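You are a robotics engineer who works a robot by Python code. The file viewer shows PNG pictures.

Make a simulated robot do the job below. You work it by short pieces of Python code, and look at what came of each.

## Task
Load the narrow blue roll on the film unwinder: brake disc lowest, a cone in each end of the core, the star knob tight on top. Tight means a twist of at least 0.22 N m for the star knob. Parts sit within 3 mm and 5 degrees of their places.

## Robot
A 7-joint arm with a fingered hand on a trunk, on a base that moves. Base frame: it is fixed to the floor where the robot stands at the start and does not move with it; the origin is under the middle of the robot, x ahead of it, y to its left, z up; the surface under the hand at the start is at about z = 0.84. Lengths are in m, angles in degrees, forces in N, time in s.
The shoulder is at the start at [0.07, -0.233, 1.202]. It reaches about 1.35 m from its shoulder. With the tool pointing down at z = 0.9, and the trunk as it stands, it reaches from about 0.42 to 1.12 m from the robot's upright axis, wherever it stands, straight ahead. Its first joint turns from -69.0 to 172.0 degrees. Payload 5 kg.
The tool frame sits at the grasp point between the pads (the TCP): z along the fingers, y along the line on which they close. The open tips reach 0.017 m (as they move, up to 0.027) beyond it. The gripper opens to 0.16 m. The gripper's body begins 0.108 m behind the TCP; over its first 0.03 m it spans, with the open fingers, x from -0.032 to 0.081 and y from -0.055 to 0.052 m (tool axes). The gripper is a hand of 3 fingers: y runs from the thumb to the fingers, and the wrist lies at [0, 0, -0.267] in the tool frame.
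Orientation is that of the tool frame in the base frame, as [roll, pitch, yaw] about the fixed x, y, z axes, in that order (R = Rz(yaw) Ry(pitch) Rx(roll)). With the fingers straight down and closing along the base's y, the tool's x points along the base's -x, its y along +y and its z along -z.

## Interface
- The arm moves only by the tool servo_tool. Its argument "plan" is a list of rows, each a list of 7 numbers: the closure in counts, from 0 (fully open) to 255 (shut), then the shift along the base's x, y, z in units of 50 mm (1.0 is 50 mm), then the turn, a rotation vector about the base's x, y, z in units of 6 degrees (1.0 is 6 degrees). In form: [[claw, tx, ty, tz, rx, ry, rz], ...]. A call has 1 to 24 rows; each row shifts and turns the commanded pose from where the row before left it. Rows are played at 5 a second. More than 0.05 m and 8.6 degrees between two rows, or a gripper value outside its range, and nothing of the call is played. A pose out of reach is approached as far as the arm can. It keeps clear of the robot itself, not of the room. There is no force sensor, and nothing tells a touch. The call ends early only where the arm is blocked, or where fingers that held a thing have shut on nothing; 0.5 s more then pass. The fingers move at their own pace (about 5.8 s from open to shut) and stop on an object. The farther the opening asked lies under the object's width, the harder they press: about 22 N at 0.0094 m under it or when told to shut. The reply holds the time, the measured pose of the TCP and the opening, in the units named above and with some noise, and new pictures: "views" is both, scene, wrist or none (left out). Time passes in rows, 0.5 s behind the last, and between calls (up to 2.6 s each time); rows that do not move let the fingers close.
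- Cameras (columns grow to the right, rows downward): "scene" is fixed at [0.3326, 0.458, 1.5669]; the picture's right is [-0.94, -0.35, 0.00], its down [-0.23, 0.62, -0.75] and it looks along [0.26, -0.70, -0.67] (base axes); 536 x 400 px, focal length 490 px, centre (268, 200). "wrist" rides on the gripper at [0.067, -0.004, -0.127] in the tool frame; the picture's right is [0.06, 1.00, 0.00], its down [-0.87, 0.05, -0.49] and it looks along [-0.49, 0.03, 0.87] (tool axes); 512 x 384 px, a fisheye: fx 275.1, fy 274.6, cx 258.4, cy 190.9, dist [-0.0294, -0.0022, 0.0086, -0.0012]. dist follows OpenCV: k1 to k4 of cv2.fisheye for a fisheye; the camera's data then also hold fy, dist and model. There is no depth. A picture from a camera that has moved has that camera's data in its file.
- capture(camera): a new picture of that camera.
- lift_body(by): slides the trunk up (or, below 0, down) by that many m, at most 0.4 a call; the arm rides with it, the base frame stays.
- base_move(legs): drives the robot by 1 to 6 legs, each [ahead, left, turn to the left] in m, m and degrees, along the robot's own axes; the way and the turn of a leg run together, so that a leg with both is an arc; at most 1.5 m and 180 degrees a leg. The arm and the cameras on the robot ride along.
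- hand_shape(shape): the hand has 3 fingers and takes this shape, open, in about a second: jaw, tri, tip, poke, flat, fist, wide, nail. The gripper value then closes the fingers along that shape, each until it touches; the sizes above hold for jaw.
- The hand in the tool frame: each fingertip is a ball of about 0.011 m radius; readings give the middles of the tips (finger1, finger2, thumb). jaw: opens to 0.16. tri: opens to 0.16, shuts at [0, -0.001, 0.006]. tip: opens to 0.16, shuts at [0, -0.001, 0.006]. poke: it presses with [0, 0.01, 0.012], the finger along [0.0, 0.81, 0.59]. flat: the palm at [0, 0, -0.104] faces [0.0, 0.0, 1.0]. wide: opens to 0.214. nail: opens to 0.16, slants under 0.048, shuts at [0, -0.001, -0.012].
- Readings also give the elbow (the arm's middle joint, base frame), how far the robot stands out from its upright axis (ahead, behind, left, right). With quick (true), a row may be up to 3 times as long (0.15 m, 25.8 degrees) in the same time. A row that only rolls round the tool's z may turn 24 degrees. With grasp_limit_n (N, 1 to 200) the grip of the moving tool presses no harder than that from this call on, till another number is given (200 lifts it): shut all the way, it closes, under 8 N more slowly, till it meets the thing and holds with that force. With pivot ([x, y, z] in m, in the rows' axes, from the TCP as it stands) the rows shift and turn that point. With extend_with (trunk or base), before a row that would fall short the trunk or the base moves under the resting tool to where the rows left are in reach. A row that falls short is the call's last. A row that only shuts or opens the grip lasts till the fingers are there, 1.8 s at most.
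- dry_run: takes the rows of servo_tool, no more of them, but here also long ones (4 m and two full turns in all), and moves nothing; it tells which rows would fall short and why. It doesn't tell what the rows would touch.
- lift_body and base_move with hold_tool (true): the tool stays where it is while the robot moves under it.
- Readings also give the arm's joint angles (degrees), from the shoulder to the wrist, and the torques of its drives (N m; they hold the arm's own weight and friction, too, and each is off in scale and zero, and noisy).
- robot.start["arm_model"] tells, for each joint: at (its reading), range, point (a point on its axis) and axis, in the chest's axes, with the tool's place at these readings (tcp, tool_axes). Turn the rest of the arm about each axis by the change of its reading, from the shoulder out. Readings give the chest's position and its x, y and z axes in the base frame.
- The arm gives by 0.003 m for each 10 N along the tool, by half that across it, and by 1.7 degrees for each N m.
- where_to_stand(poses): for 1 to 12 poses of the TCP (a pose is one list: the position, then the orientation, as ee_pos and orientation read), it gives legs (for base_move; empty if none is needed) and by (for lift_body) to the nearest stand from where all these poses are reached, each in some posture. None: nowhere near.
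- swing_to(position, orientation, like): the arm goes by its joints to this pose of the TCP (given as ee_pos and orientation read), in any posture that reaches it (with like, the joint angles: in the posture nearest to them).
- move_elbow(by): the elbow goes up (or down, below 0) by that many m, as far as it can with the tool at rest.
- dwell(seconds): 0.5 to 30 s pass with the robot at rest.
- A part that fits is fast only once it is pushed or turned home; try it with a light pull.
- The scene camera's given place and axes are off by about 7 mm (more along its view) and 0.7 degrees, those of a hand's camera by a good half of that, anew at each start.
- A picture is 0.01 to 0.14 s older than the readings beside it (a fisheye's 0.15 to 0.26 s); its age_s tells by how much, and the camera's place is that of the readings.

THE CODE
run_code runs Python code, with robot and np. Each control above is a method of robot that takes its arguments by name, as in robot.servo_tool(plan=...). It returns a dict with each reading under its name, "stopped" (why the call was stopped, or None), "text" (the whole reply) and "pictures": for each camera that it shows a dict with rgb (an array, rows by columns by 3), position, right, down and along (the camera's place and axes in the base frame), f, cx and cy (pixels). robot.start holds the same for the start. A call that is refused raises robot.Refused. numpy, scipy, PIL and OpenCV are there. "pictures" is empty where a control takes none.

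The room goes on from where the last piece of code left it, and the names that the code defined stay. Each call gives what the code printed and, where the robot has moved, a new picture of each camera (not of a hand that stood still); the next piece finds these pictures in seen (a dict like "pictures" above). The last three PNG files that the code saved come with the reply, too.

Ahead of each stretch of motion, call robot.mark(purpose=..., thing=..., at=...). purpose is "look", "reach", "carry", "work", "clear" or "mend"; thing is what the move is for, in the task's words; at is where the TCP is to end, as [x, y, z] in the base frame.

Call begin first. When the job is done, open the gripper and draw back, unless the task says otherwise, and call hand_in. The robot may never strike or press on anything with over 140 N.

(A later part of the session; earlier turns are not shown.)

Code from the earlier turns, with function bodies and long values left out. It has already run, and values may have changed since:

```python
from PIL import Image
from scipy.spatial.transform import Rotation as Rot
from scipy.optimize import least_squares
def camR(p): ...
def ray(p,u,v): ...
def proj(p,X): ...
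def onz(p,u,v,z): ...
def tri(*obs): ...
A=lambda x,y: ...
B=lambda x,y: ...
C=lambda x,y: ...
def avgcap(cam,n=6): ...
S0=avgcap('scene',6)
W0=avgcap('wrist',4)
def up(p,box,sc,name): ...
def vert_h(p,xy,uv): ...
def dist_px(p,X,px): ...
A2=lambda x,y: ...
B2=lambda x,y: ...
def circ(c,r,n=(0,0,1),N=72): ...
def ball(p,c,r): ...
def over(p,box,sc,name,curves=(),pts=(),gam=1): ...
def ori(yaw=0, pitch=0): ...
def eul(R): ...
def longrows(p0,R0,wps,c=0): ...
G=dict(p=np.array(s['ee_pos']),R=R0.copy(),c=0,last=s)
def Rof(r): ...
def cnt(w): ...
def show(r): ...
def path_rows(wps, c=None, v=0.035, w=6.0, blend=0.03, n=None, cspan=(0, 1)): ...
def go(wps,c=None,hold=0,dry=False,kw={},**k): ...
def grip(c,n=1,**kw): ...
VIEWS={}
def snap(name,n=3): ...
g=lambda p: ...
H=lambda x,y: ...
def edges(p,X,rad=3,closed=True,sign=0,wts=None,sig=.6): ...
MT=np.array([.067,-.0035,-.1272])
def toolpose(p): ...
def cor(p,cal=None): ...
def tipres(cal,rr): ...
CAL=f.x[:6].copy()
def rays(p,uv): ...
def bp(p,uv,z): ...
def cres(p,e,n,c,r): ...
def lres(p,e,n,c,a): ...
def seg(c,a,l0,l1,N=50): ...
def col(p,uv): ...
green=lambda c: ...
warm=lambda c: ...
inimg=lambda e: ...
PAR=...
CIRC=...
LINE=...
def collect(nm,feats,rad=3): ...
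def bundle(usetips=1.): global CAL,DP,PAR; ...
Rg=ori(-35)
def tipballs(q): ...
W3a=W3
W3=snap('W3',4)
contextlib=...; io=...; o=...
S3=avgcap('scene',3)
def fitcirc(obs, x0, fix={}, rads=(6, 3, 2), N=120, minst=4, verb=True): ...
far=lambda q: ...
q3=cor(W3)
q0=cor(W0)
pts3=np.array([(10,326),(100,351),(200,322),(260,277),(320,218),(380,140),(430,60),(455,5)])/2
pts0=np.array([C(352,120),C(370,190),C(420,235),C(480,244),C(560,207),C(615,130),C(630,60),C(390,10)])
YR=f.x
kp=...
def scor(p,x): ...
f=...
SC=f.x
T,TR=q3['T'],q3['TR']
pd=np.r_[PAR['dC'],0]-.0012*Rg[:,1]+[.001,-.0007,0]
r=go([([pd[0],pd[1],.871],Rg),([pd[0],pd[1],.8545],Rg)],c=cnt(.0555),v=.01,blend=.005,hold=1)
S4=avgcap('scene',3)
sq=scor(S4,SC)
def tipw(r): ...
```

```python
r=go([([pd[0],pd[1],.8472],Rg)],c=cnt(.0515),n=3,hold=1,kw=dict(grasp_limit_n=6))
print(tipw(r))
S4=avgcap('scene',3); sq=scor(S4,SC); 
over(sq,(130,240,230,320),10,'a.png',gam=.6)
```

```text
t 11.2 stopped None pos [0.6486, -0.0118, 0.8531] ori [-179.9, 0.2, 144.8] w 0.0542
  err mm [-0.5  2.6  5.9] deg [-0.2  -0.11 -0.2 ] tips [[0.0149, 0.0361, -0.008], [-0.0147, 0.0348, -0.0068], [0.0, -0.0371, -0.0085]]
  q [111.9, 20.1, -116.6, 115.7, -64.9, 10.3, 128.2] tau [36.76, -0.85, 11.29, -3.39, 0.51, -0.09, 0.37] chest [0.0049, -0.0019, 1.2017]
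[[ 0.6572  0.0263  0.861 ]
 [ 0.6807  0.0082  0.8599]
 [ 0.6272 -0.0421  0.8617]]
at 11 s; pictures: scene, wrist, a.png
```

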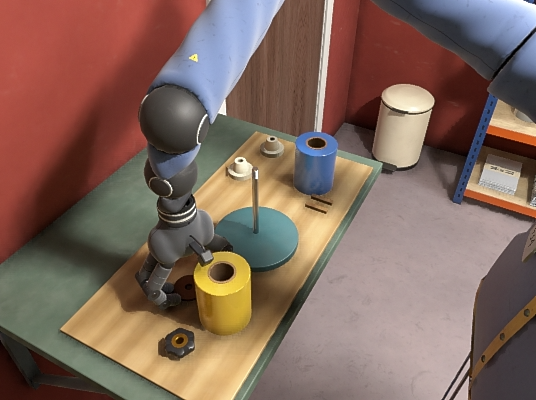

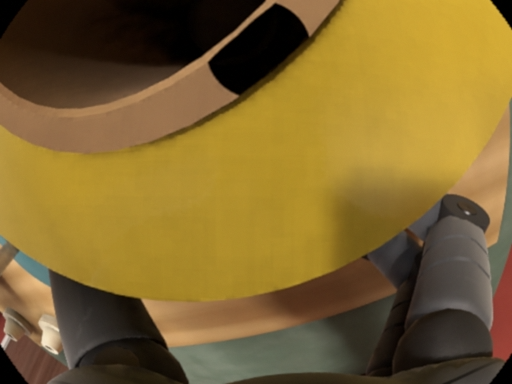

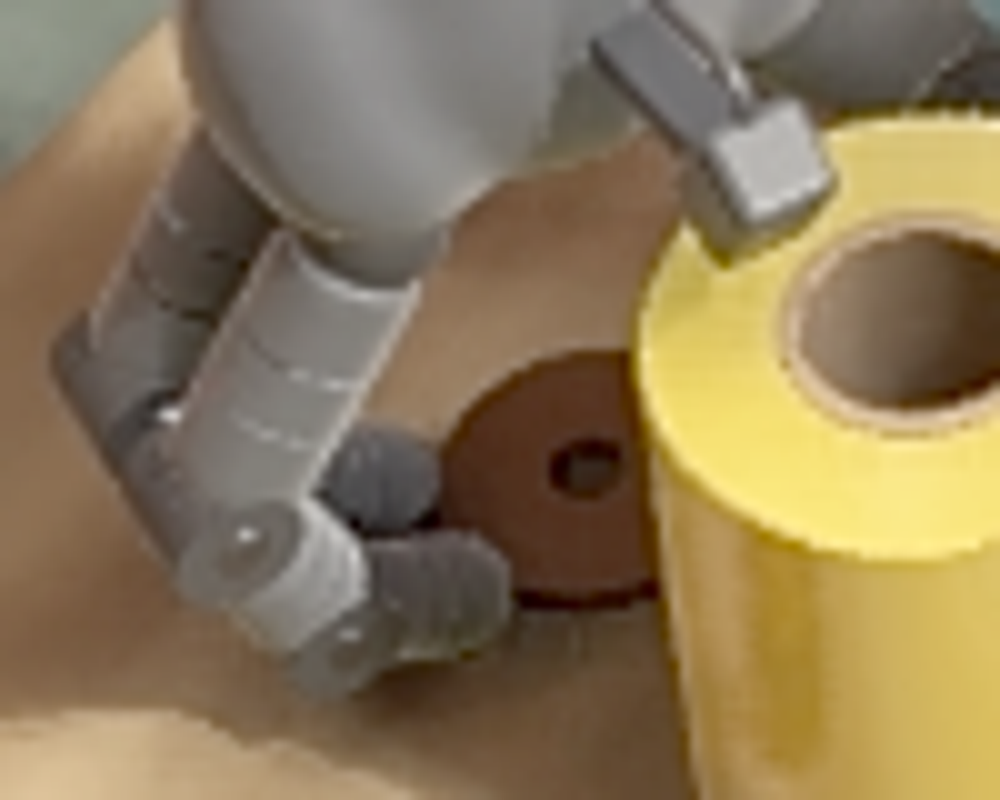

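```python
r=grip(255,1,grasp_limit_n=8)
print(tipw(r))
S4=avgcap('scene',3); sq=scor(S4,SC); 
over(sq,(130,240,230,320),10,'a.png',gam=.6)
```

```text
t 11.9 stopped None pos [0.6479, -0.0108, 0.8506] ori [179.8, 0.2, 144.9] w 0.0508
  err mm [-1.2  3.6  3.4] deg [ 0.05 -0.28 -0.1 ] tips [[0.0154, 0.0349, -0.0087], [-0.0153, 0.0347, -0.0085], [0.0002, -0.0341, -0.0108]]
  q [111.8, 20.3, -116.6, 116.0, -64.7, 9.9, 128.3] tau [39.64, -0.63, 12.63, -3.0, -0.25, 0.47, 0.3] chest [0.0052, -0.0026, 1.2002]
[[ 0.6553  0.0266  0.8594]
 [ 0.6803  0.0088  0.8593]
 [ 0.6281 -0.0386  0.8613]]
at 12 s; pictures: scene, wrist, a.png
```

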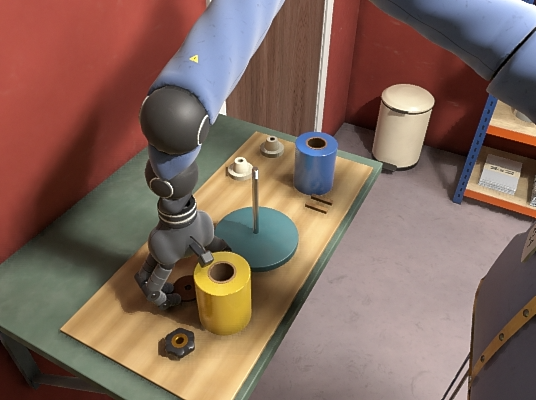

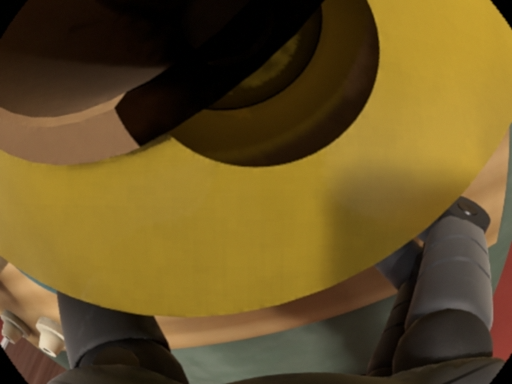

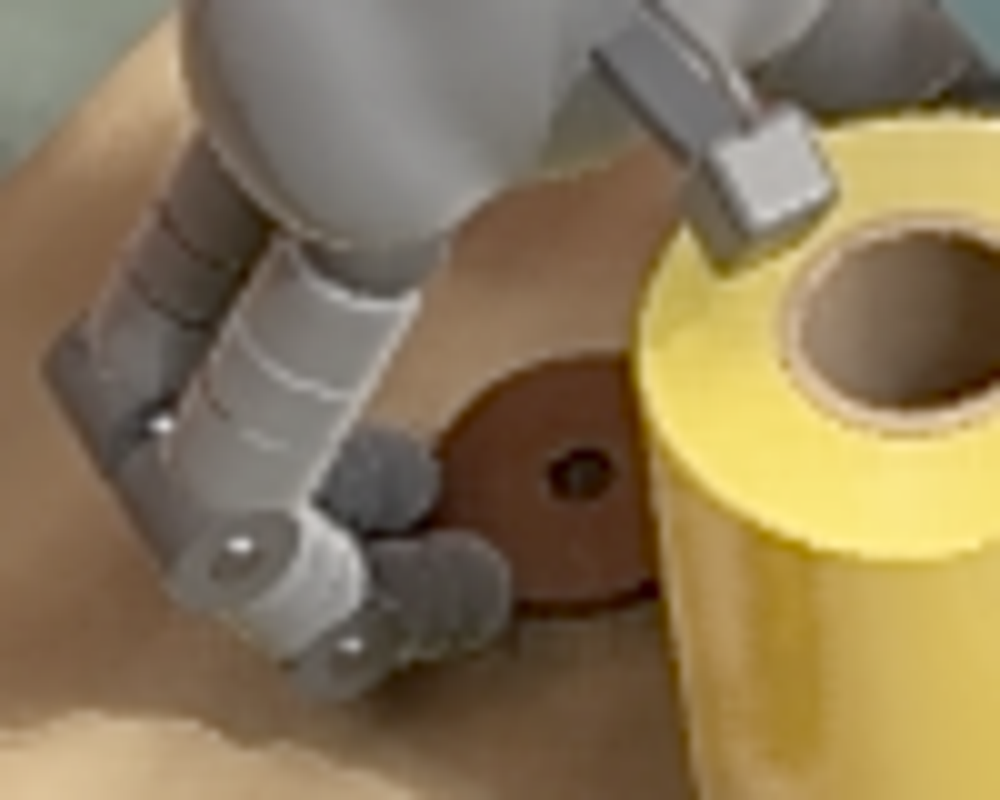

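```python
robot.mark(purpose='carry',thing='brake disc',at=[.58,-.17,.93])
r=go([([pd[0],pd[1],.865],Rg),([pd[0]+.008,pd[1]-.002,.905],Rg)],v=.008,blend=.01)
print(tipw(r))
W5=snap('W5'); up(W5,(170,90,380,260),5,'a.png')
```

```text
t 14.0 stopped None pos [0.656, -0.0157, 0.9064] ori [-179.9, 0.2, 145.0] w 0.047
  err mm [-1.1  0.7  1.4] deg [-0.2  -0.11 -0.  ] tips [[0.0151, 0.0325, -0.0128], [-0.0142, 0.0324, -0.0115], [0.0001, -0.0348, -0.0128]]
  q [115.7, 21.1, -114.6, 115.6, -66.8, 14.8, 127.4] tau [43.53, -0.49, 17.17, -6.08, 0.34, 0.21, 0.33] chest [0.0055, -0.0027, 1.2]
[[ 0.6622  0.0196  0.9191]
 [ 0.6862  0.0027  0.9179]
 [ 0.6359 -0.0441  0.9193]]
at 14 s; pictures: scene, wrist, a.png
```

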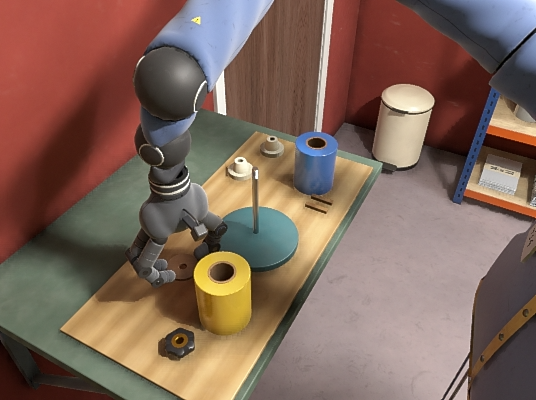

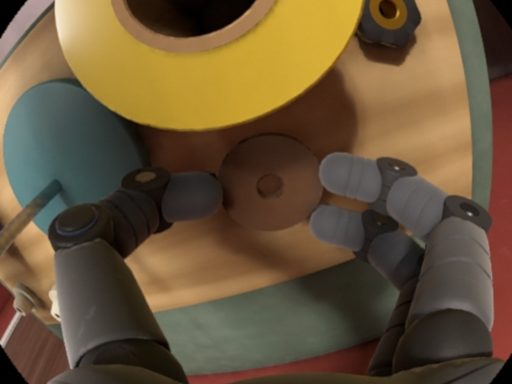

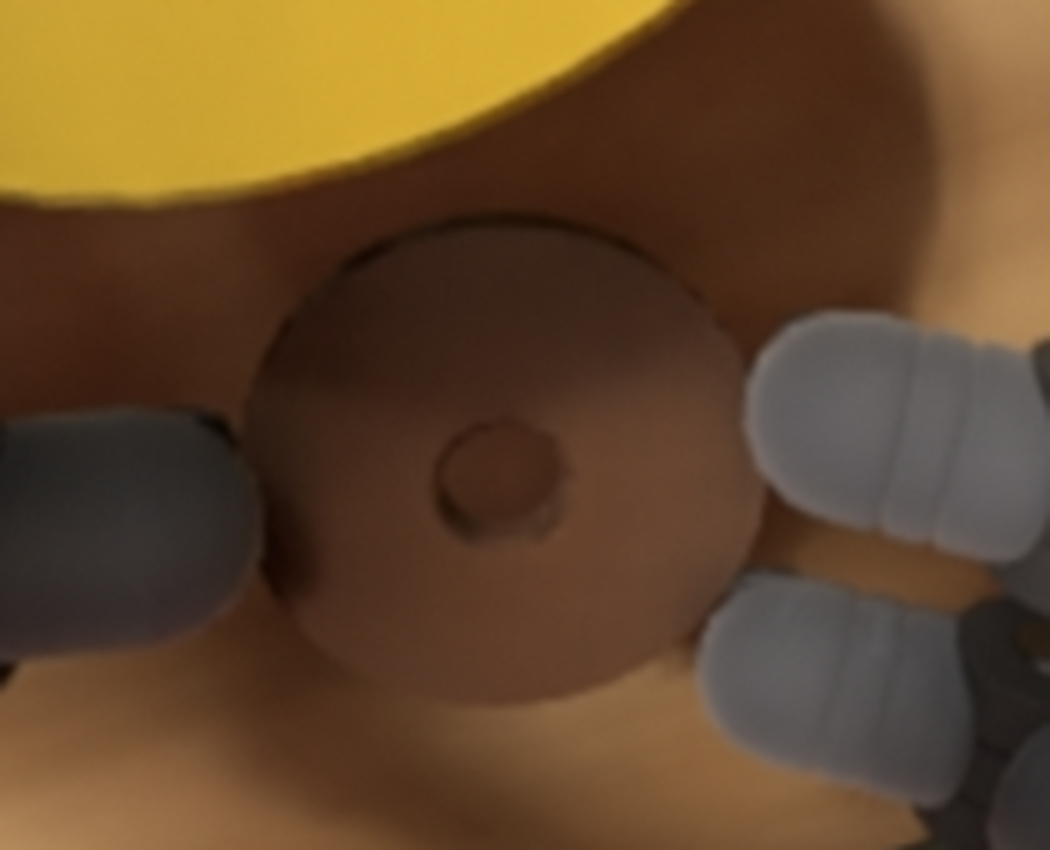

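```python
def intool(p,cal=None):
    q=cor(p,cal); M=q['TR'].T@camR(q); t=dict(q); t.update(position=q['TR'].T@(q['position']-q['T']),right=M[:,0],down=M[:,1],along=M[:,2],T=np.zeros(3),TR=np.eye(3)); return t
def cres3(p,e,n,c,ax,r):
    d=rays(p,e); o=p['position']; X=o+d*(((c-o)@ax)/(d@ax))[:,None]; v=X-c; Y=c+r*v/np.linalg.norm(v,axis=1)[:,None]; return np.sum((e-proj(p,Y))*n,1)
def notips(q,e,m=.002):
    d=rays(q,e); ok=np.ones(len(e),bool)
    for t,rr in zip(q['tips'],(.0105,.0105,.012)):
        for k in(0,.01,.02,.03):
            c=q['T']+q['TR']@(t+[0,np.sign(t[1])*k,-k*.4])-q['position']; ok&=np.linalg.norm(np.cross(d,c),axis=1)>rr+m
    return ok
def fitpart(q,c0,ax0,rings,rads=(4,2.5,1.5),tilt_sd=.2,minst=2,freer=False,pos_sd=.02):
    # rings: (offset along the axis, radius, side 'all'/'far'/'near', edge weights)
    ax0=np.array(ax0,float); ax0/=np.linalg.norm(ax0); a=np.cross([0,1,0] if abs(ax0[1])<.9 else [1,0,0],ax0); a/=np.linalg.norm(a); b=np.cross(ax0,a)
    def un(x):
        ax=ax0+x[3]*a+x[4]*b; return x[:3],ax/np.linalg.norm(ax)
    x=np.r_[c0,0,0,np.zeros(len(rings))]; rsd=np.r_[1e-5,np.full(len(rings)-1,.002 if freer else .0002)]
    for rad in rads:
        c,ax=un(x); E=[]
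        for j,(h,r,side,w) in enumerate(rings):
            X=circ(c+h*ax,r+x[5+j],ax,N=int(max(36,r*4000))); e,st,n=edges(q,X,rad,wts=w); ok=(st>minst)&inimg(e)&notips(q,e)
            v=X-q['position']; fr=np.sum((X-c-h*ax)/r*v,1)/np.linalg.norm(v,axis=1)
            if side=='far': ok&=fr>.0
            elif side=='near': ok&=fr<-.2
            elif callable(side): ok&=side(X,e,fr)
            E.append((e[ok],n[ok]))
        def res(y):
            c,ax=un(y); return np.r_[np.concatenate([cres3(q,e,n,c+rg[0]*ax,ax,rg[1]+y[5+j]) for j,((e,n),rg) in enumerate(zip(E,rings)) if len(e)])/.3,y[3:5]/tilt_sd,y[5:]/rsd,(y[:3]-c0)/pos_sd]
        f=least_squares(res,x,x_scale=np.r_[[.001]*3,.02,.02,[.001]*len(rings)],loss='soft_l1' if rad>3 else 'cauchy'); x=f.x
    c,ax=un(x); print('c',c,'ax',ax,'dr',x[5:],[(len(e),round(float(np.median(np.abs(cres3(q,e,n,c+rg[0]*ax,ax,rg[1]+x[5+j])))),2)) for j,((e,n),rg) in enumerate(zip(E,rings)) if len(e)])
    return c,ax,[circ(c+rg[0]*ax,rg[1]+x[5+j],ax) for j,rg in enumerate(rings)],np.vstack([e for e,n in E])
W5=snap('W5',5); t5=intool(W5)
DR=[(0,.028,'far',None),(0,.028,'near',(-1,-1,-1)),(0,.007,'all',None)]
c,ax,cv,e=fitpart(t5,[0,.001,-.006],[0,0,-1],DR,freer=True)
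over(t5,(205,120,335,240),8,'a.png',cv,e,gam=.7)
o=collect('W5',['bf','bl','tl','kn','un'],3); bundle()
o=collect('W5',['bf','bl','tl','kn','un'],2); bundle()
sq=scor(S0,SC); print('top',vert_h(sq,PAR['un'][:2],A2(465,570)))
```

```text
c [ 0.0001  0.0014 -0.0016] ax [ 0.0467  0.0058 -0.9989] dr [ 0.     -0.0003  0.0005] [(37, 0.13), (19, 0.1), (32, 0.18)]
W0 bf 32 0.02 0.15 | W0 bl 47 0.0 0.1 | W0 tf 16 -0.11 0.13 | W0 tl 25 -0.03 0.13 | W0 dA 27 0.14 0.51 | W0 kn 48 0.02 0.11 | W0 un 25 -0.01 0.22 | W1 bf 30 0.01 0.13 | W1 bl 41 -0.01 0.07 | W1 tf 17 0.03 0.12 | W1 tl 19 -0.01 0.07 | W1 dA 36 0.0 0.29 | W1 kn 48 -0.01 0.1 | W1 un 13 0.05 0.39 | W2 bf 16 -0.03 0.11 | W2 bl 24 0.02 0.07 | W2 tf 18 0.08 0.09 | W2 tl 28 0.05 0.07 | W2 dB 40 0.08 0.61 | W2 kn 29 0.01 0.08 | W2 un 2 -0.15 0.21 | W3 bf 15 0.09 0.09 | W3 bl 26 0.01 0.09 | W3 tl 18 -0.02 0.09 | W3 dC 27 0.14 0.6 | W3 kn 17 -0.05 0.11 | W5 bf 15 -0.06 0.08 | W5 bl 31 -0.02 0.09 | W5 tl 20 0.0 0.12 | W5 kn 28 0.03 0.07 | W5 un 15 0.03 0.23 | 
CAL [ 0.001  -0.006   0.0008 -0.004  -0.0008  0.0012] [0.0003 0.0003 0.0003 0.001  0.0012 0.002 ]
bc [0.8139 0.14   0.8486] [0.0006 0.0005 0.0006]
tc [1.033  0.1492 0.8393] [0.0012 0.0009 0.0007]
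ba [-0.1392] [0.002]
ta [-0.1402] [0.0021]
dA [0.7121 0.0447] [0.0005 0.0004]
dB [0.673  0.0094] [0.0005 0.0004]
dzr [0.854  0.0281] [0.0013 0.0002]
kn [0.6063 0.1007 0.8709 0.0131] [0.0004 0.0003 0.0007 0.0001]
un [ 0.5802 -0.1669  0.8644  0.0837] [0.0007 0.0015 0.0015 0.0005]
dC [ 0.649  -0.0125] [0.0005 0.0006]
{'W0': [-0.1, -0.1, 0.1, -0.2, -0.1, -0.2], 'W1': [0.1, -1.0, -1.3, -0.2, -0.1, -0.3], 'W2': [-0.2, 0.2, 0.5, 0.4, 0.1, 0.8], 'W3': [0.6, 0.9, -0.1, 0.9, 0.0, -0.5], 'W5': [-0.2, -0.1, 0.0, -0.3, -0.1, 0.3]}
W0 bf 32 0.01 0.15 | W0 bl 47 0.0 0.1 | W0 tf 16 -0.11 0.13 | W0 tl 25 -0.03 0.13 | W0 dA 27 0.14 0.51 | W0 kn 48 0.02 0.1 | W0 un 25 -0.01 0.22 | W1 bf 30 0.01 0.13 | W1 bl 41 -0.01 0.07 | W1 tf 17 0.03 0.12 | W1 tl 19 -0.01 0.07 | W1 dA 36 0.0 0.29 | W1 kn 48 -0.02 0.1 | W1 un 13 0.05 0.39 | W2 bf 16 -0.03 0.11 | W2 bl 24 0.02 0.07 | W2 tf 18 0.07 0.09 | W2 tl 28 0.05 0.07 | W2 dB 40 0.08 0.61 | W2 kn 29 0.01 0.08 | W2 un 2 -0.15 0.21 | W3 bf 15 0.09 0.09 | W3 bl 26 0.01 0.09 | W3 tl 18 -0.03 0.09 | W3 dC 27 0.14 0.6 | W3 kn 17 -0.05 0.11 | W5 bf 15 -0.06 0.09 | W5 bl 31 -0.02 0.1 | W5 tl 20 0.01 0.1 | W5 kn 28 0.04 0.06 | W5 un 15 0.03 0.22 | 
CAL [ 0.001  -0.006   0.0008 -0.004  -0.0008  0.0012] [0.0003 0.0003 0.0003 0.001  0.0012 0.002 ]
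bc [0.8139 0.14   0.8486] [0.0006 0.0005 0.0006]
tc [1.033  0.1492 0.8393] [0.0012 0.0009 0.0007]
ba [-0.1392] [0.002]
ta [-0.1401] [0.0021]
dA [0.7121 0.0447] [0.0005 0.0004]
dB [0.673  0.0094] [0.0005 0.0004]
dzr [0.854  0.0281] [0.0013 0.0002]
kn [0.6063 0.1007 0.8709 0.0131] [0.0004 0.0003 0.0007 0.0001]
un [ 0.5802 -0.167   0.8643  0.0837] [0.0007 0.0015 0.0015 0.0005]
dC [ 0.649  -0.0125] [0.0005 0.0006]
{'W0': [-0.1, -0.1, 0.1, -0.2, -0.1, -0.2], 'W1': [0.1, -1.0, -1.3, -0.2, -0.1, -0.3], 'W2': [-0.2, 0.2, 0.5, 0.4, 0.1, 0.8], 'W3': [0.6, 0.9, -0.1, 0.9, 0.0, -0.5], 'W5': [-0.2, -0.1, 0.0, -0.3, -0.1, 0.3]}
top [ 0.5778 -0.168   1.0269]
at 14 s; pictures: a.png
```

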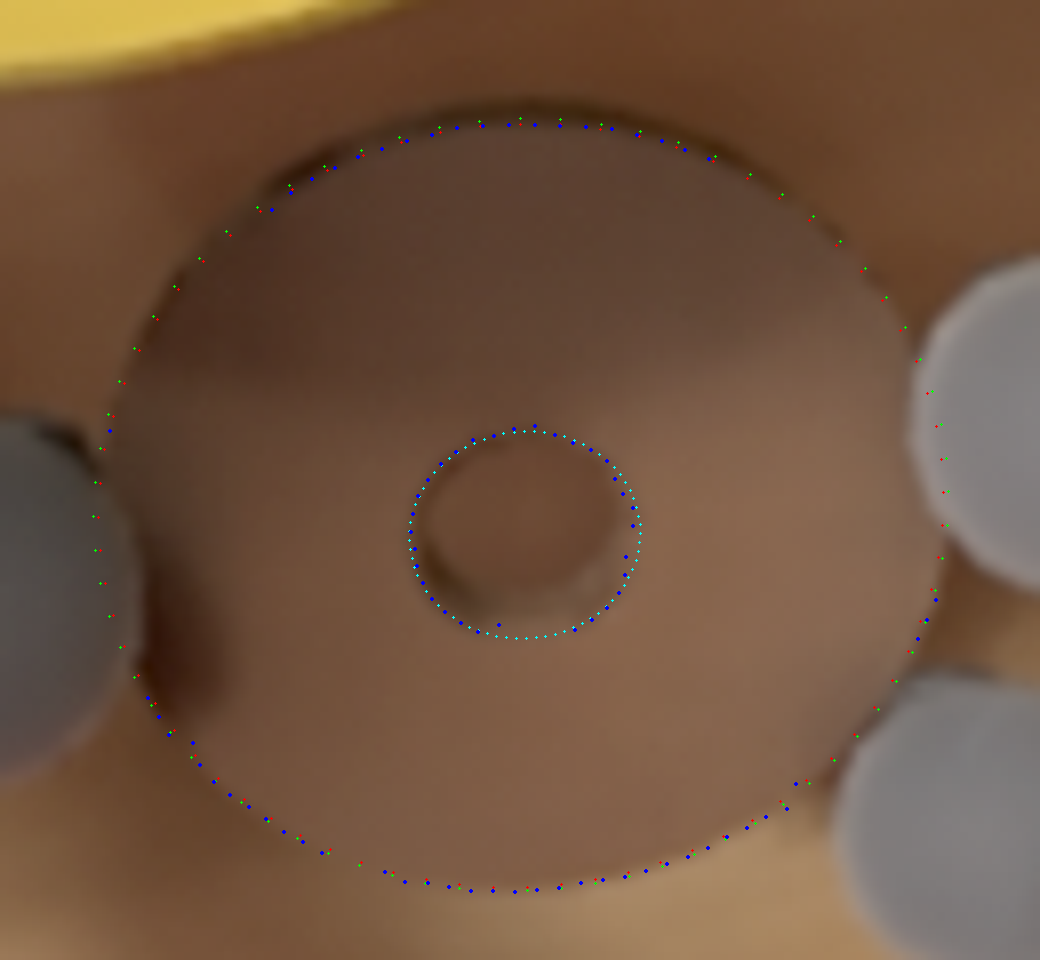

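```python
SP=PAR['un'][:2].copy()
p1=np.r_[SP,1.064]-.024*Rg[:,0]-.0014*Rg[:,1]
r=go([([.657,-.025,.99],Rg),([.635,-.075,1.064],Rg),(p1,Rg)],v=.03,blend=.03,hold=2)
W6=snap('W6',5); up(W6,(170,0,380,250),4,'a.png'); print(toolpose(W6)[0])
```

```text
t 17.2 stopped None pos [0.5968, -0.1792, 1.0648] ori [-179.8, 0.0, 144.9] w 0.047
  err mm [-2.3  2.7  0.8] deg [-0.16  0.11 -0.1 ] tips [[0.0151, 0.0325, -0.0128], [-0.0145, 0.0327, -0.0118], [0.0001, -0.0348, -0.0128]]
  q [134.8, 38.8, -117.1, 126.1, -72.5, 28.8, 118.5] tau [32.82, -9.83, 15.25, -8.79, 0.4, 0.2, 0.29] chest [0.0043, -0.0048, 1.2015]
[ 0.5966 -0.1797  1.0658]
at 17 s; pictures: scene, wrist, a.png
```

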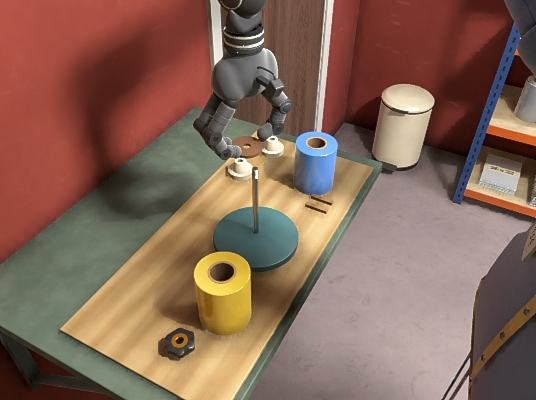

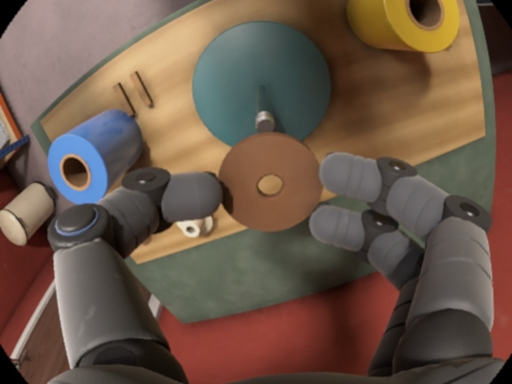

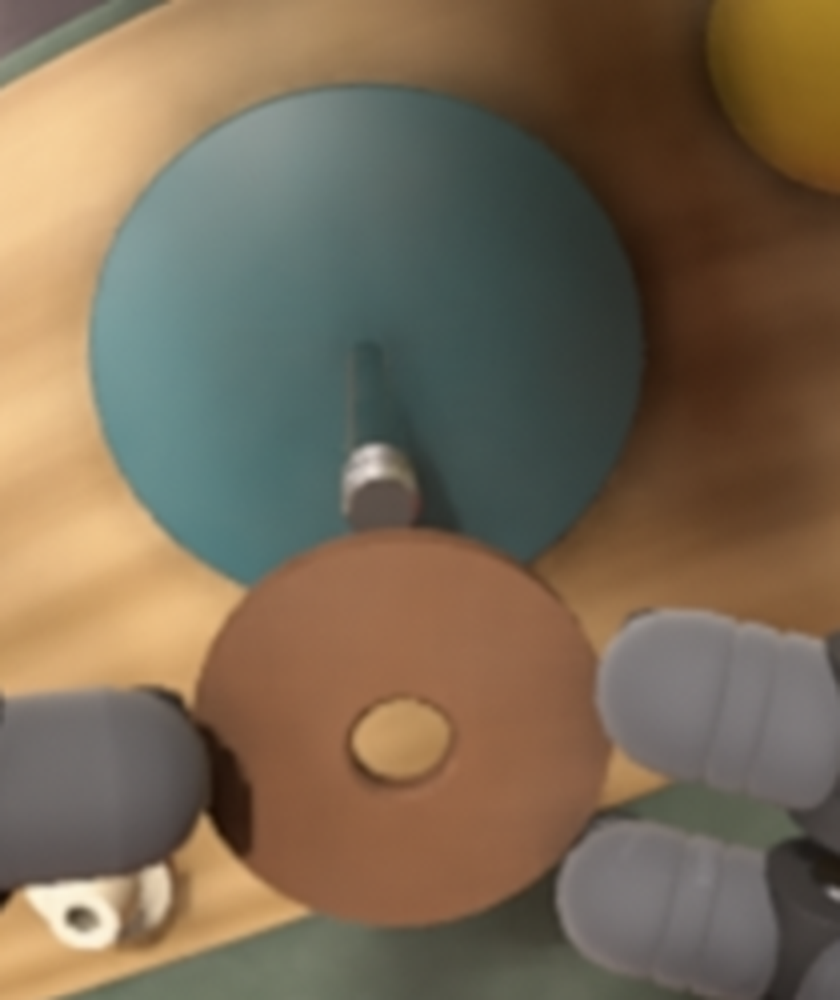

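```python
def quiet(f,*a,**k):
    with contextlib.redirect_stdout(io.StringIO()): return f(*a,**k)
cc=bp(cor(W6),[(38,121)],.8486)[0]; a=PAR['ba'][0]; ex=np.array([np.cos(a),np.sin(a),0]); ey=np.array([-np.sin(a),np.cos(a),0]); PAR['bs']=np.array([(PAR['bc']-cc)@ex,(PAR['bc']-cc)@ey]); print(PAR['bs'])
def bcorner(P):
    a=P['ba'][0]; return P['bc']-P['bs'][0]*np.array([np.cos(a),np.sin(a),0])-P['bs'][1]*np.array([-np.sin(a),np.cos(a),0])
LINE['bn']=lambda P:(bcorner(P),P['ba'][0]+np.pi/2,.66); LINE['br']=lambda P:(bcorner(P),P['ba'][0],.3)
F=['bf','bl','bn','br','tl','tf','un']
o=collect('W6',F,3); quiet(bundle); o=collect('W6',F,2); quiet(bundle); print(CAL,PAR['un'],PAR['bs'],PAR['bc'],DP['W6'])
def best(nm):
    q=cor(VIEWS[nm]); d=DP.get(nm,np.zeros(6)); D=Rot.from_rotvec(d[3:]).as_matrix(); M=D@camR(q); pos=q['position']+d[:3]
    q.update(T=pos+D@(q['T']-q['position']),TR=D@q['TR'],position=pos,right=M[:,0],down=M[:,1],along=M[:,2]); return q
q=best('W6'); print('tool',q['T'])
t6=intool(W6); DR=[(0,.0278,'far',None),(-.004,.0278,'near',(1,0,-1)),(0,.0073,'near',(-1,-1,-1)),(-.004,.0073,'far',(-1,-1,-1))]
DR[1]=(-.004,.0278,'near',(-1,0,1))
c,ax,cv,e=fitpart(t6,[0,.001,-.003],[0,0,-1],DR,freer=True,rads=(2.5,1.5))
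cvw=[q['T']+x@q['TR'].T for x in cv]; SP=PAR['un'][:2].copy()
over(q,(240,75,295,205),9,'a.png',[circ([*SP,1.027],.005,N=24),circ([*SP,1.025],.006,N=24),circ([*SP,PAR['un'][2]],.006,N=24)]+cvw)
over(q,(248,104,282,138),24,'b.png')
S6=avgcap('scene',4); sq=scor(S6,SC); over(sq,(225,125,280,190),14,'c.png',[circ([*SP,1.027],.005,N=24)]+cvw)
```

```text
[0.3241 0.6808]
[ 0.0012 -0.0058  0.0008 -0.0038 -0.0011  0.0037] [ 0.5788 -0.1693  0.8619  0.0845] [0.3183 0.6775] [0.814  0.1395 0.8487] [ 0.0006  0.      0.0001 -0.0003 -0.0006  0.0004]
tool [ 0.5973 -0.1796  1.0659]
c [ 0.0003  0.0013 -0.0014] ax [ 0.0832 -0.0006 -0.9965] dr [-0.      0.0002 -0.001  -0.001 ] [(41, 0.09), (12, 0.06), (9, 0.08), (19, 0.14)]
at 17 s; pictures: a.png, b.png, c.png
```

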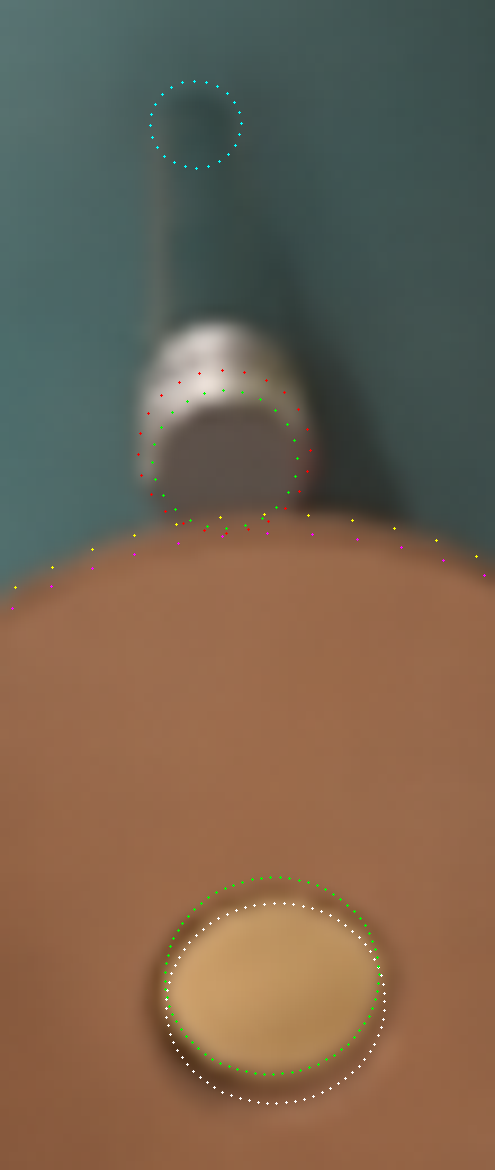

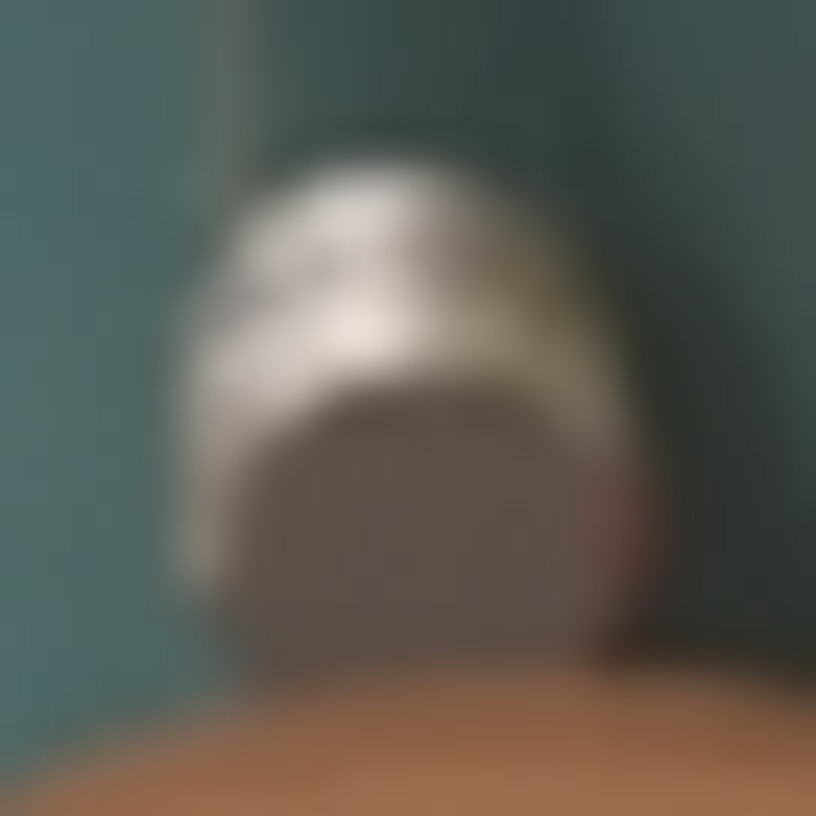

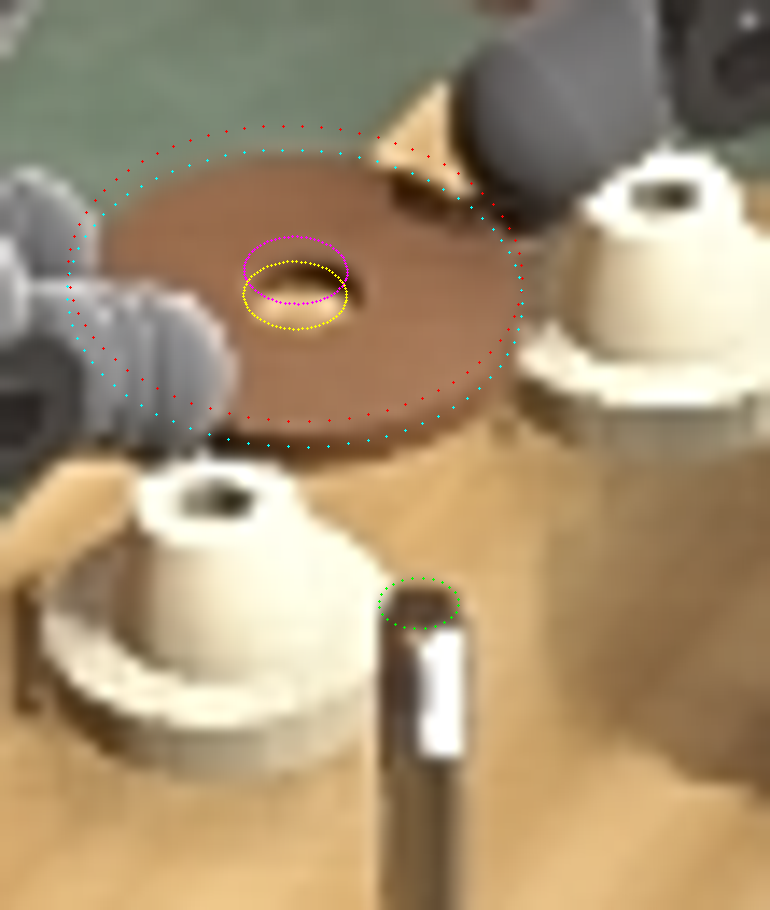

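```python
ZT=1.030
tipS=bp(q,[(265.6,127.4)],ZT)[0]; print(tipS)
hole=q['T']+q['TR']@(c-.004*ax)
d=tipS+[0,0,.004]-hole; print(d)
r=go([(G['p']+d*[1,1,.6],Rg),(G['p']+d,Rg)],v=.012,blend=.008,hold=2)
def look(nm,F=F,n=5):
    p=snap(nm,n); collect(nm,F,3); quiet(bundle); collect(nm,F,2); quiet(bundle); q=best(nm)
    print('un',PAR['un'],'dp',DP[nm]*1e3,'tool',q['T'],'true-cmd',(q['T']-G['p'])*1e3); return q
q=look('W7'); t7=intool(VIEWS['W7'])
DR=[(0,.0278,'far',None),(-.004,.0278,'near',(-1,0,1))]
c,ax,cv,e=fitpart(t7,c,ax,DR,rads=(2.5,1.5)); hole=q['T']+q['TR']@(c-.004*ax); print('hole',hole,'d',(tipS-hole)*1e3)
cvw=[q['T']+x@q['TR'].T for x in (circ(c-.001*ax,.0065,ax,24),circ(c-.003*ax,.0065,ax,24))]
a=over(q,(250,162,290,202),13,'a.png',[circ(tipS,.005,N=24)]+cvw); b=over(q,(250,162,290,202),13,'a.png'); Image.fromarray(np.hstack([a,b])).save('a.png')
S7=avgcap('scene',4); sq=scor(S7,SC); over(sq,(228,145,288,200),14,'c.png')
```

```text
[ 0.5789 -0.169   1.03  ]
[-0.0191  0.0096 -0.0293]
t 18.7 stopped None pos [0.5784, -0.1699, 1.0369] ori [-179.8, 0.0, 144.9] w 0.047
  err mm [-1.5  2.4  2.2] deg [-0.16  0.11 -0.1 ] tips [[0.0151, 0.0325, -0.0128], [-0.0145, 0.0327, -0.0118], [0.0001, -0.0348, -0.0128]]
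  q [132.4, 38.7, -116.4, 129.4, -71.1, 25.9, 122.4] tau [32.78, -9.1, 14.83, -8.55, 0.49, 0.14, 0.28] chest [0.0043, -0.0047, 1.2015]
un [ 0.5784 -0.1693  0.8618  0.0845] dp [ 0.3591 -0.1092 -0.2198 -0.992   0.1524 -0.0889] tool [ 0.5782 -0.1701  1.0363] true-cmd [-1.7642  2.2127  1.6023]
c [ 0.0003  0.0015 -0.0015] ax [ 0.0702  0.0152 -0.9974] dr [-0.      0.0002] [(39, 0.09), (14, 0.09)]
hole [ 0.579  -0.1689  1.0338] d [-0.023  -0.0571 -3.8097]
at 19 s; pictures: scene, wrist, a.png, c.png
```

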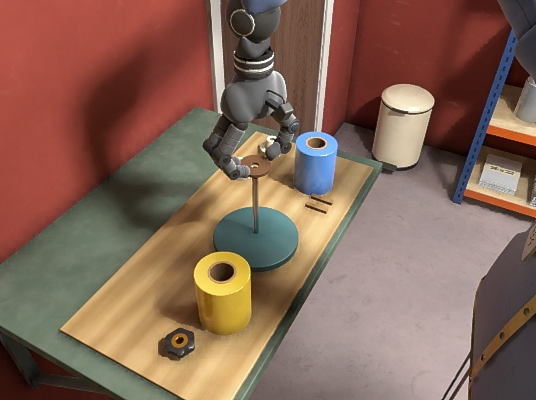

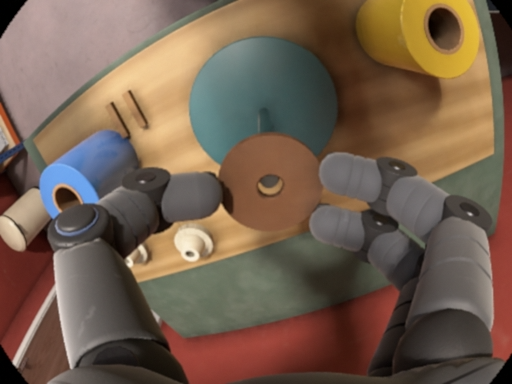

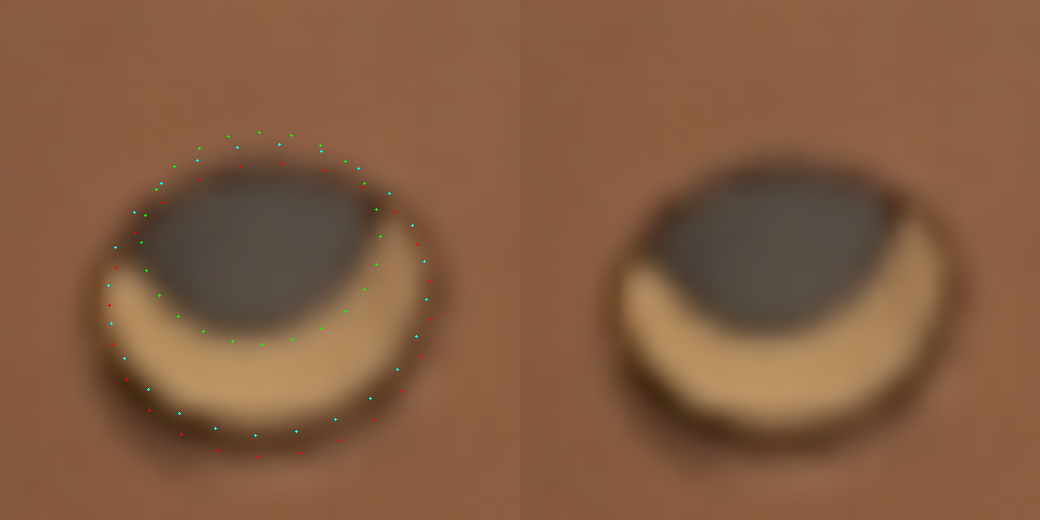

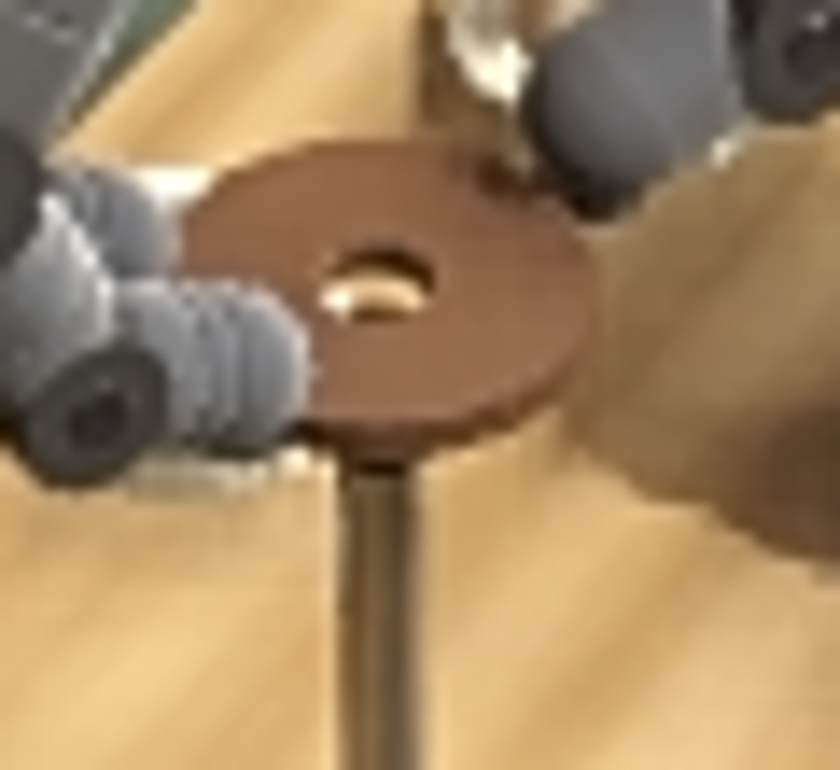

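```python
r=go([(G['p']+[-.0002,0,-.018],Rg)],v=.005)
W8=snap('W8',3); up(W8,(190,100,350,250),5,'a.png')
```

```text
t 20.1 stopped None pos [0.5785, -0.1702, 1.0182] ori [-179.8, 0.0, 144.9] w 0.047
  err mm [-1.2  2.1  1.5] deg [-0.16  0.11 -0.1 ] tips [[0.0151, 0.0325, -0.0128], [-0.0145, 0.0327, -0.0118], [0.0001, -0.0348, -0.0128]]
  q [131.3, 38.5, -117.4, 129.9, -70.2, 24.0, 122.9] tau [34.21, -9.57, 15.42, -7.94, 0.58, 0.08, 0.35] chest [0.0046, -0.0048, 1.201]
at 20 s; pictures: scene, wrist, a.png
```

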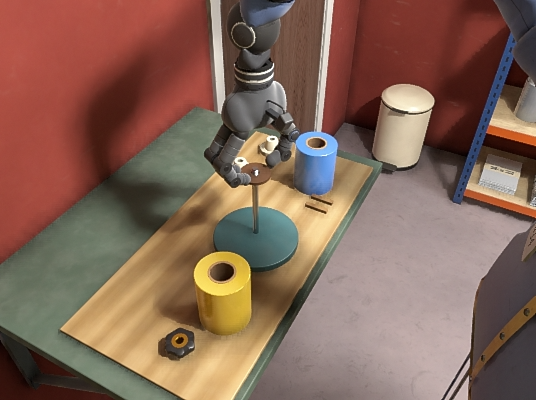

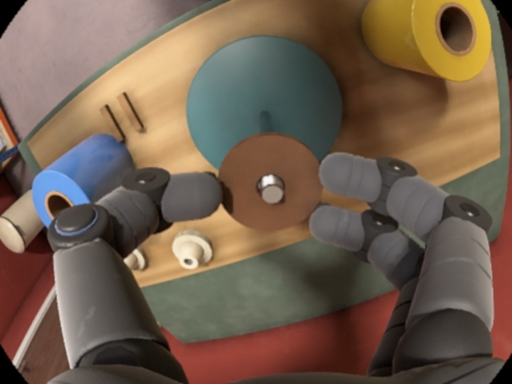

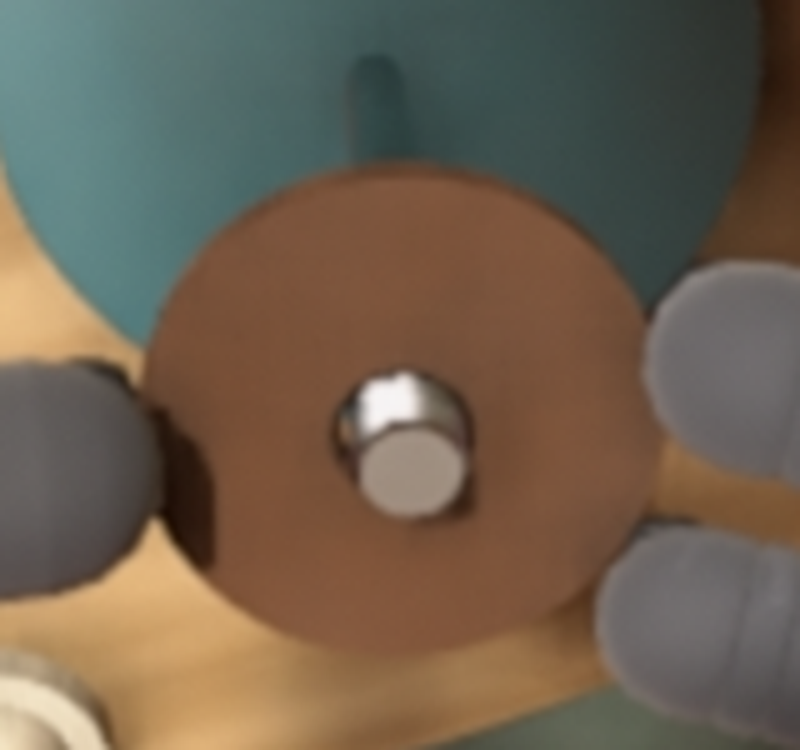

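```python
r=go([([G['p'][0]-.0002,G['p'][1]+.0005,.9325],Rg)],v=.02)
W9=snap('W9',3); up(W9,(130,80,410,384),3,'a.png')
robot.mark(purpose='clear',thing='brake disc',at=[.58,-.17,1.07])
r=grip(cnt(.075),1)
W10=snap('W10',4); up(W10,(130,80,410,384),3,'b.png')
```

```text
t 21.7 stopped None pos [0.5785, -0.1693, 0.9343] ori [-179.8, 0.0, 144.9] w 0.047
  err mm [-1.   2.5  1.8] deg [-0.16  0.11 -0.1 ] tips [[0.0151, 0.0325, -0.0128], [-0.0145, 0.0327, -0.0118], [0.0001, -0.0348, -0.0128]]
  q [124.6, 37.7, -120.7, 131.0, -66.8, 15.0, 124.1] tau [35.54, -7.56, 15.39, -5.63, 0.53, 0.08, 0.32] chest [0.0044, -0.0042, 1.2021]
t 23.2 stopped None pos [0.5783, -0.1696, 0.9341] ori [-179.8, 0.0, 144.9] w 0.0749
  err mm [-1.2  2.2  1.6] deg [-0.16  0.11 -0.1 ] tips [[0.0151, 0.0487, 0.0067], [-0.0148, 0.0481, 0.0058], [-0.0008, -0.0493, 0.0045]]
  q [124.6, 37.7, -120.7, 131.0, -66.8, 14.9, 124.0] tau [35.85, -8.42, 14.7, -5.6, 0.45, 0.15, 0.26] chest [0.0043, -0.0041, 1.2021]
at 23 s; pictures: scene, wrist, a.png, b.png
```

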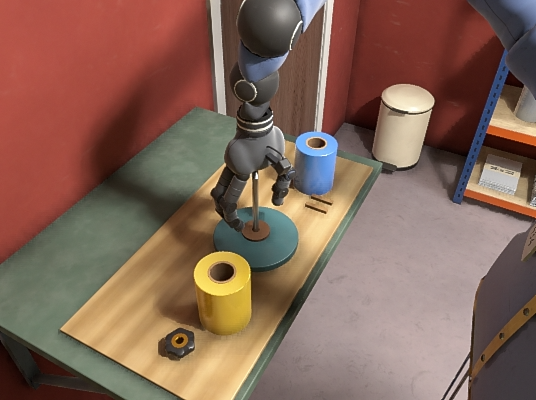

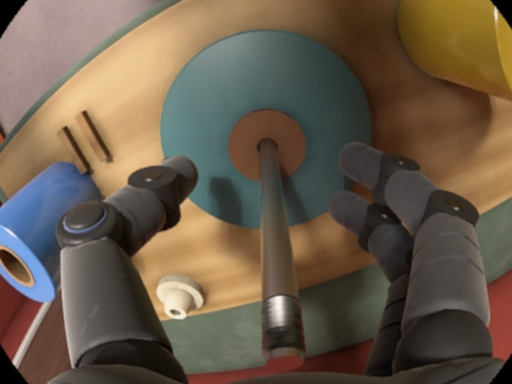

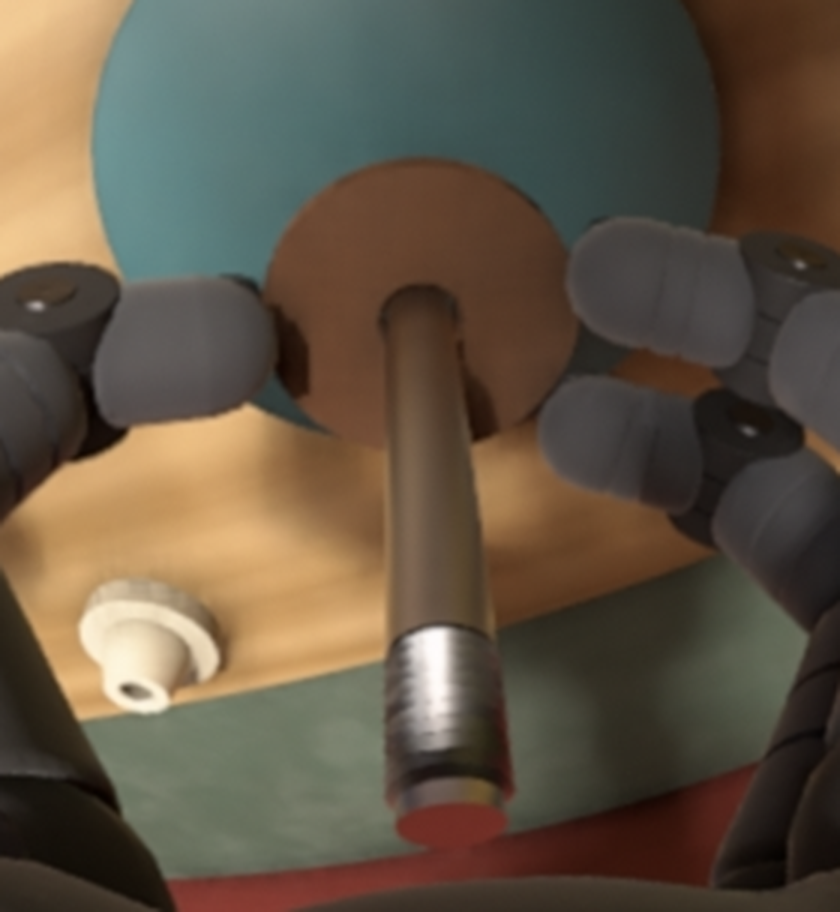

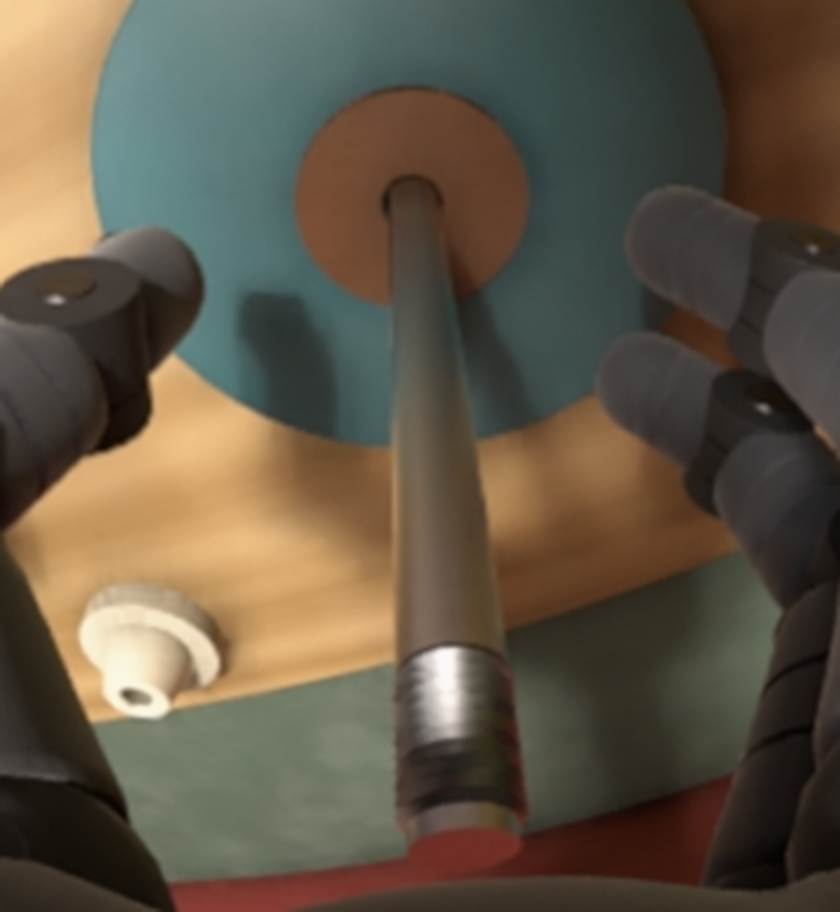

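```python
F=['bf','bl','bn','br','tf','un']
q=look('W10',F); print(CAL)
SP=PAR['un'][:2].copy()
print('top',vert_h(q,SP,(130+466/3,80+851/3)),'thread low',vert_h(q,SP+.006*Rg[:2,0],(130+450/3,80+646/3)),'thread up',vert_h(q,SP+.006*Rg[:2,0],(130+462/3,80+802/3)))
print('top tri',tri((q,130+466/3,80+851/3),(best('W6'),265.6,127.4)))
ims=[over(VIEWS[n],(u-30,v-30,u+30,v+30),9,'t.png') for n,u,v in(('W7',194,243),('W10',180,296))]
Image.fromarray(np.hstack(ims)).save('a.png')
ims=[over(VIEWS[n],(u-40,v-40,u+40,v+40),7,'t.png') for n,u,v in(('W6',133,93),('W10',85,141))]
Image.fromarray(np.hstack(ims)).save('b.png')
over(q,(250,280,320,375),10,'t.png',[circ([*SP,1.030],.005,N=24)])
```

```text
un [ 0.5787 -0.1692  0.8619  0.0845] dp [-0.3604 -0.0282  0.0405  0.1113  0.5458 -0.0514] tool [ 0.5779 -0.1707  0.9342] true-cmd [-1.643   1.107   1.7385]
[ 0.0012 -0.0057  0.0008 -0.0033 -0.0011  0.0043]
top [ 0.5788 -0.1689  1.0304] thread low [ 0.5734 -0.1665  1.0109] thread up [ 0.5735 -0.1664  1.0283]
top tri (array([ 0.5787, -0.1689,  1.0305]), [0.0, 0.0])
at 23 s; pictures: a.png, b.png, t.png
```

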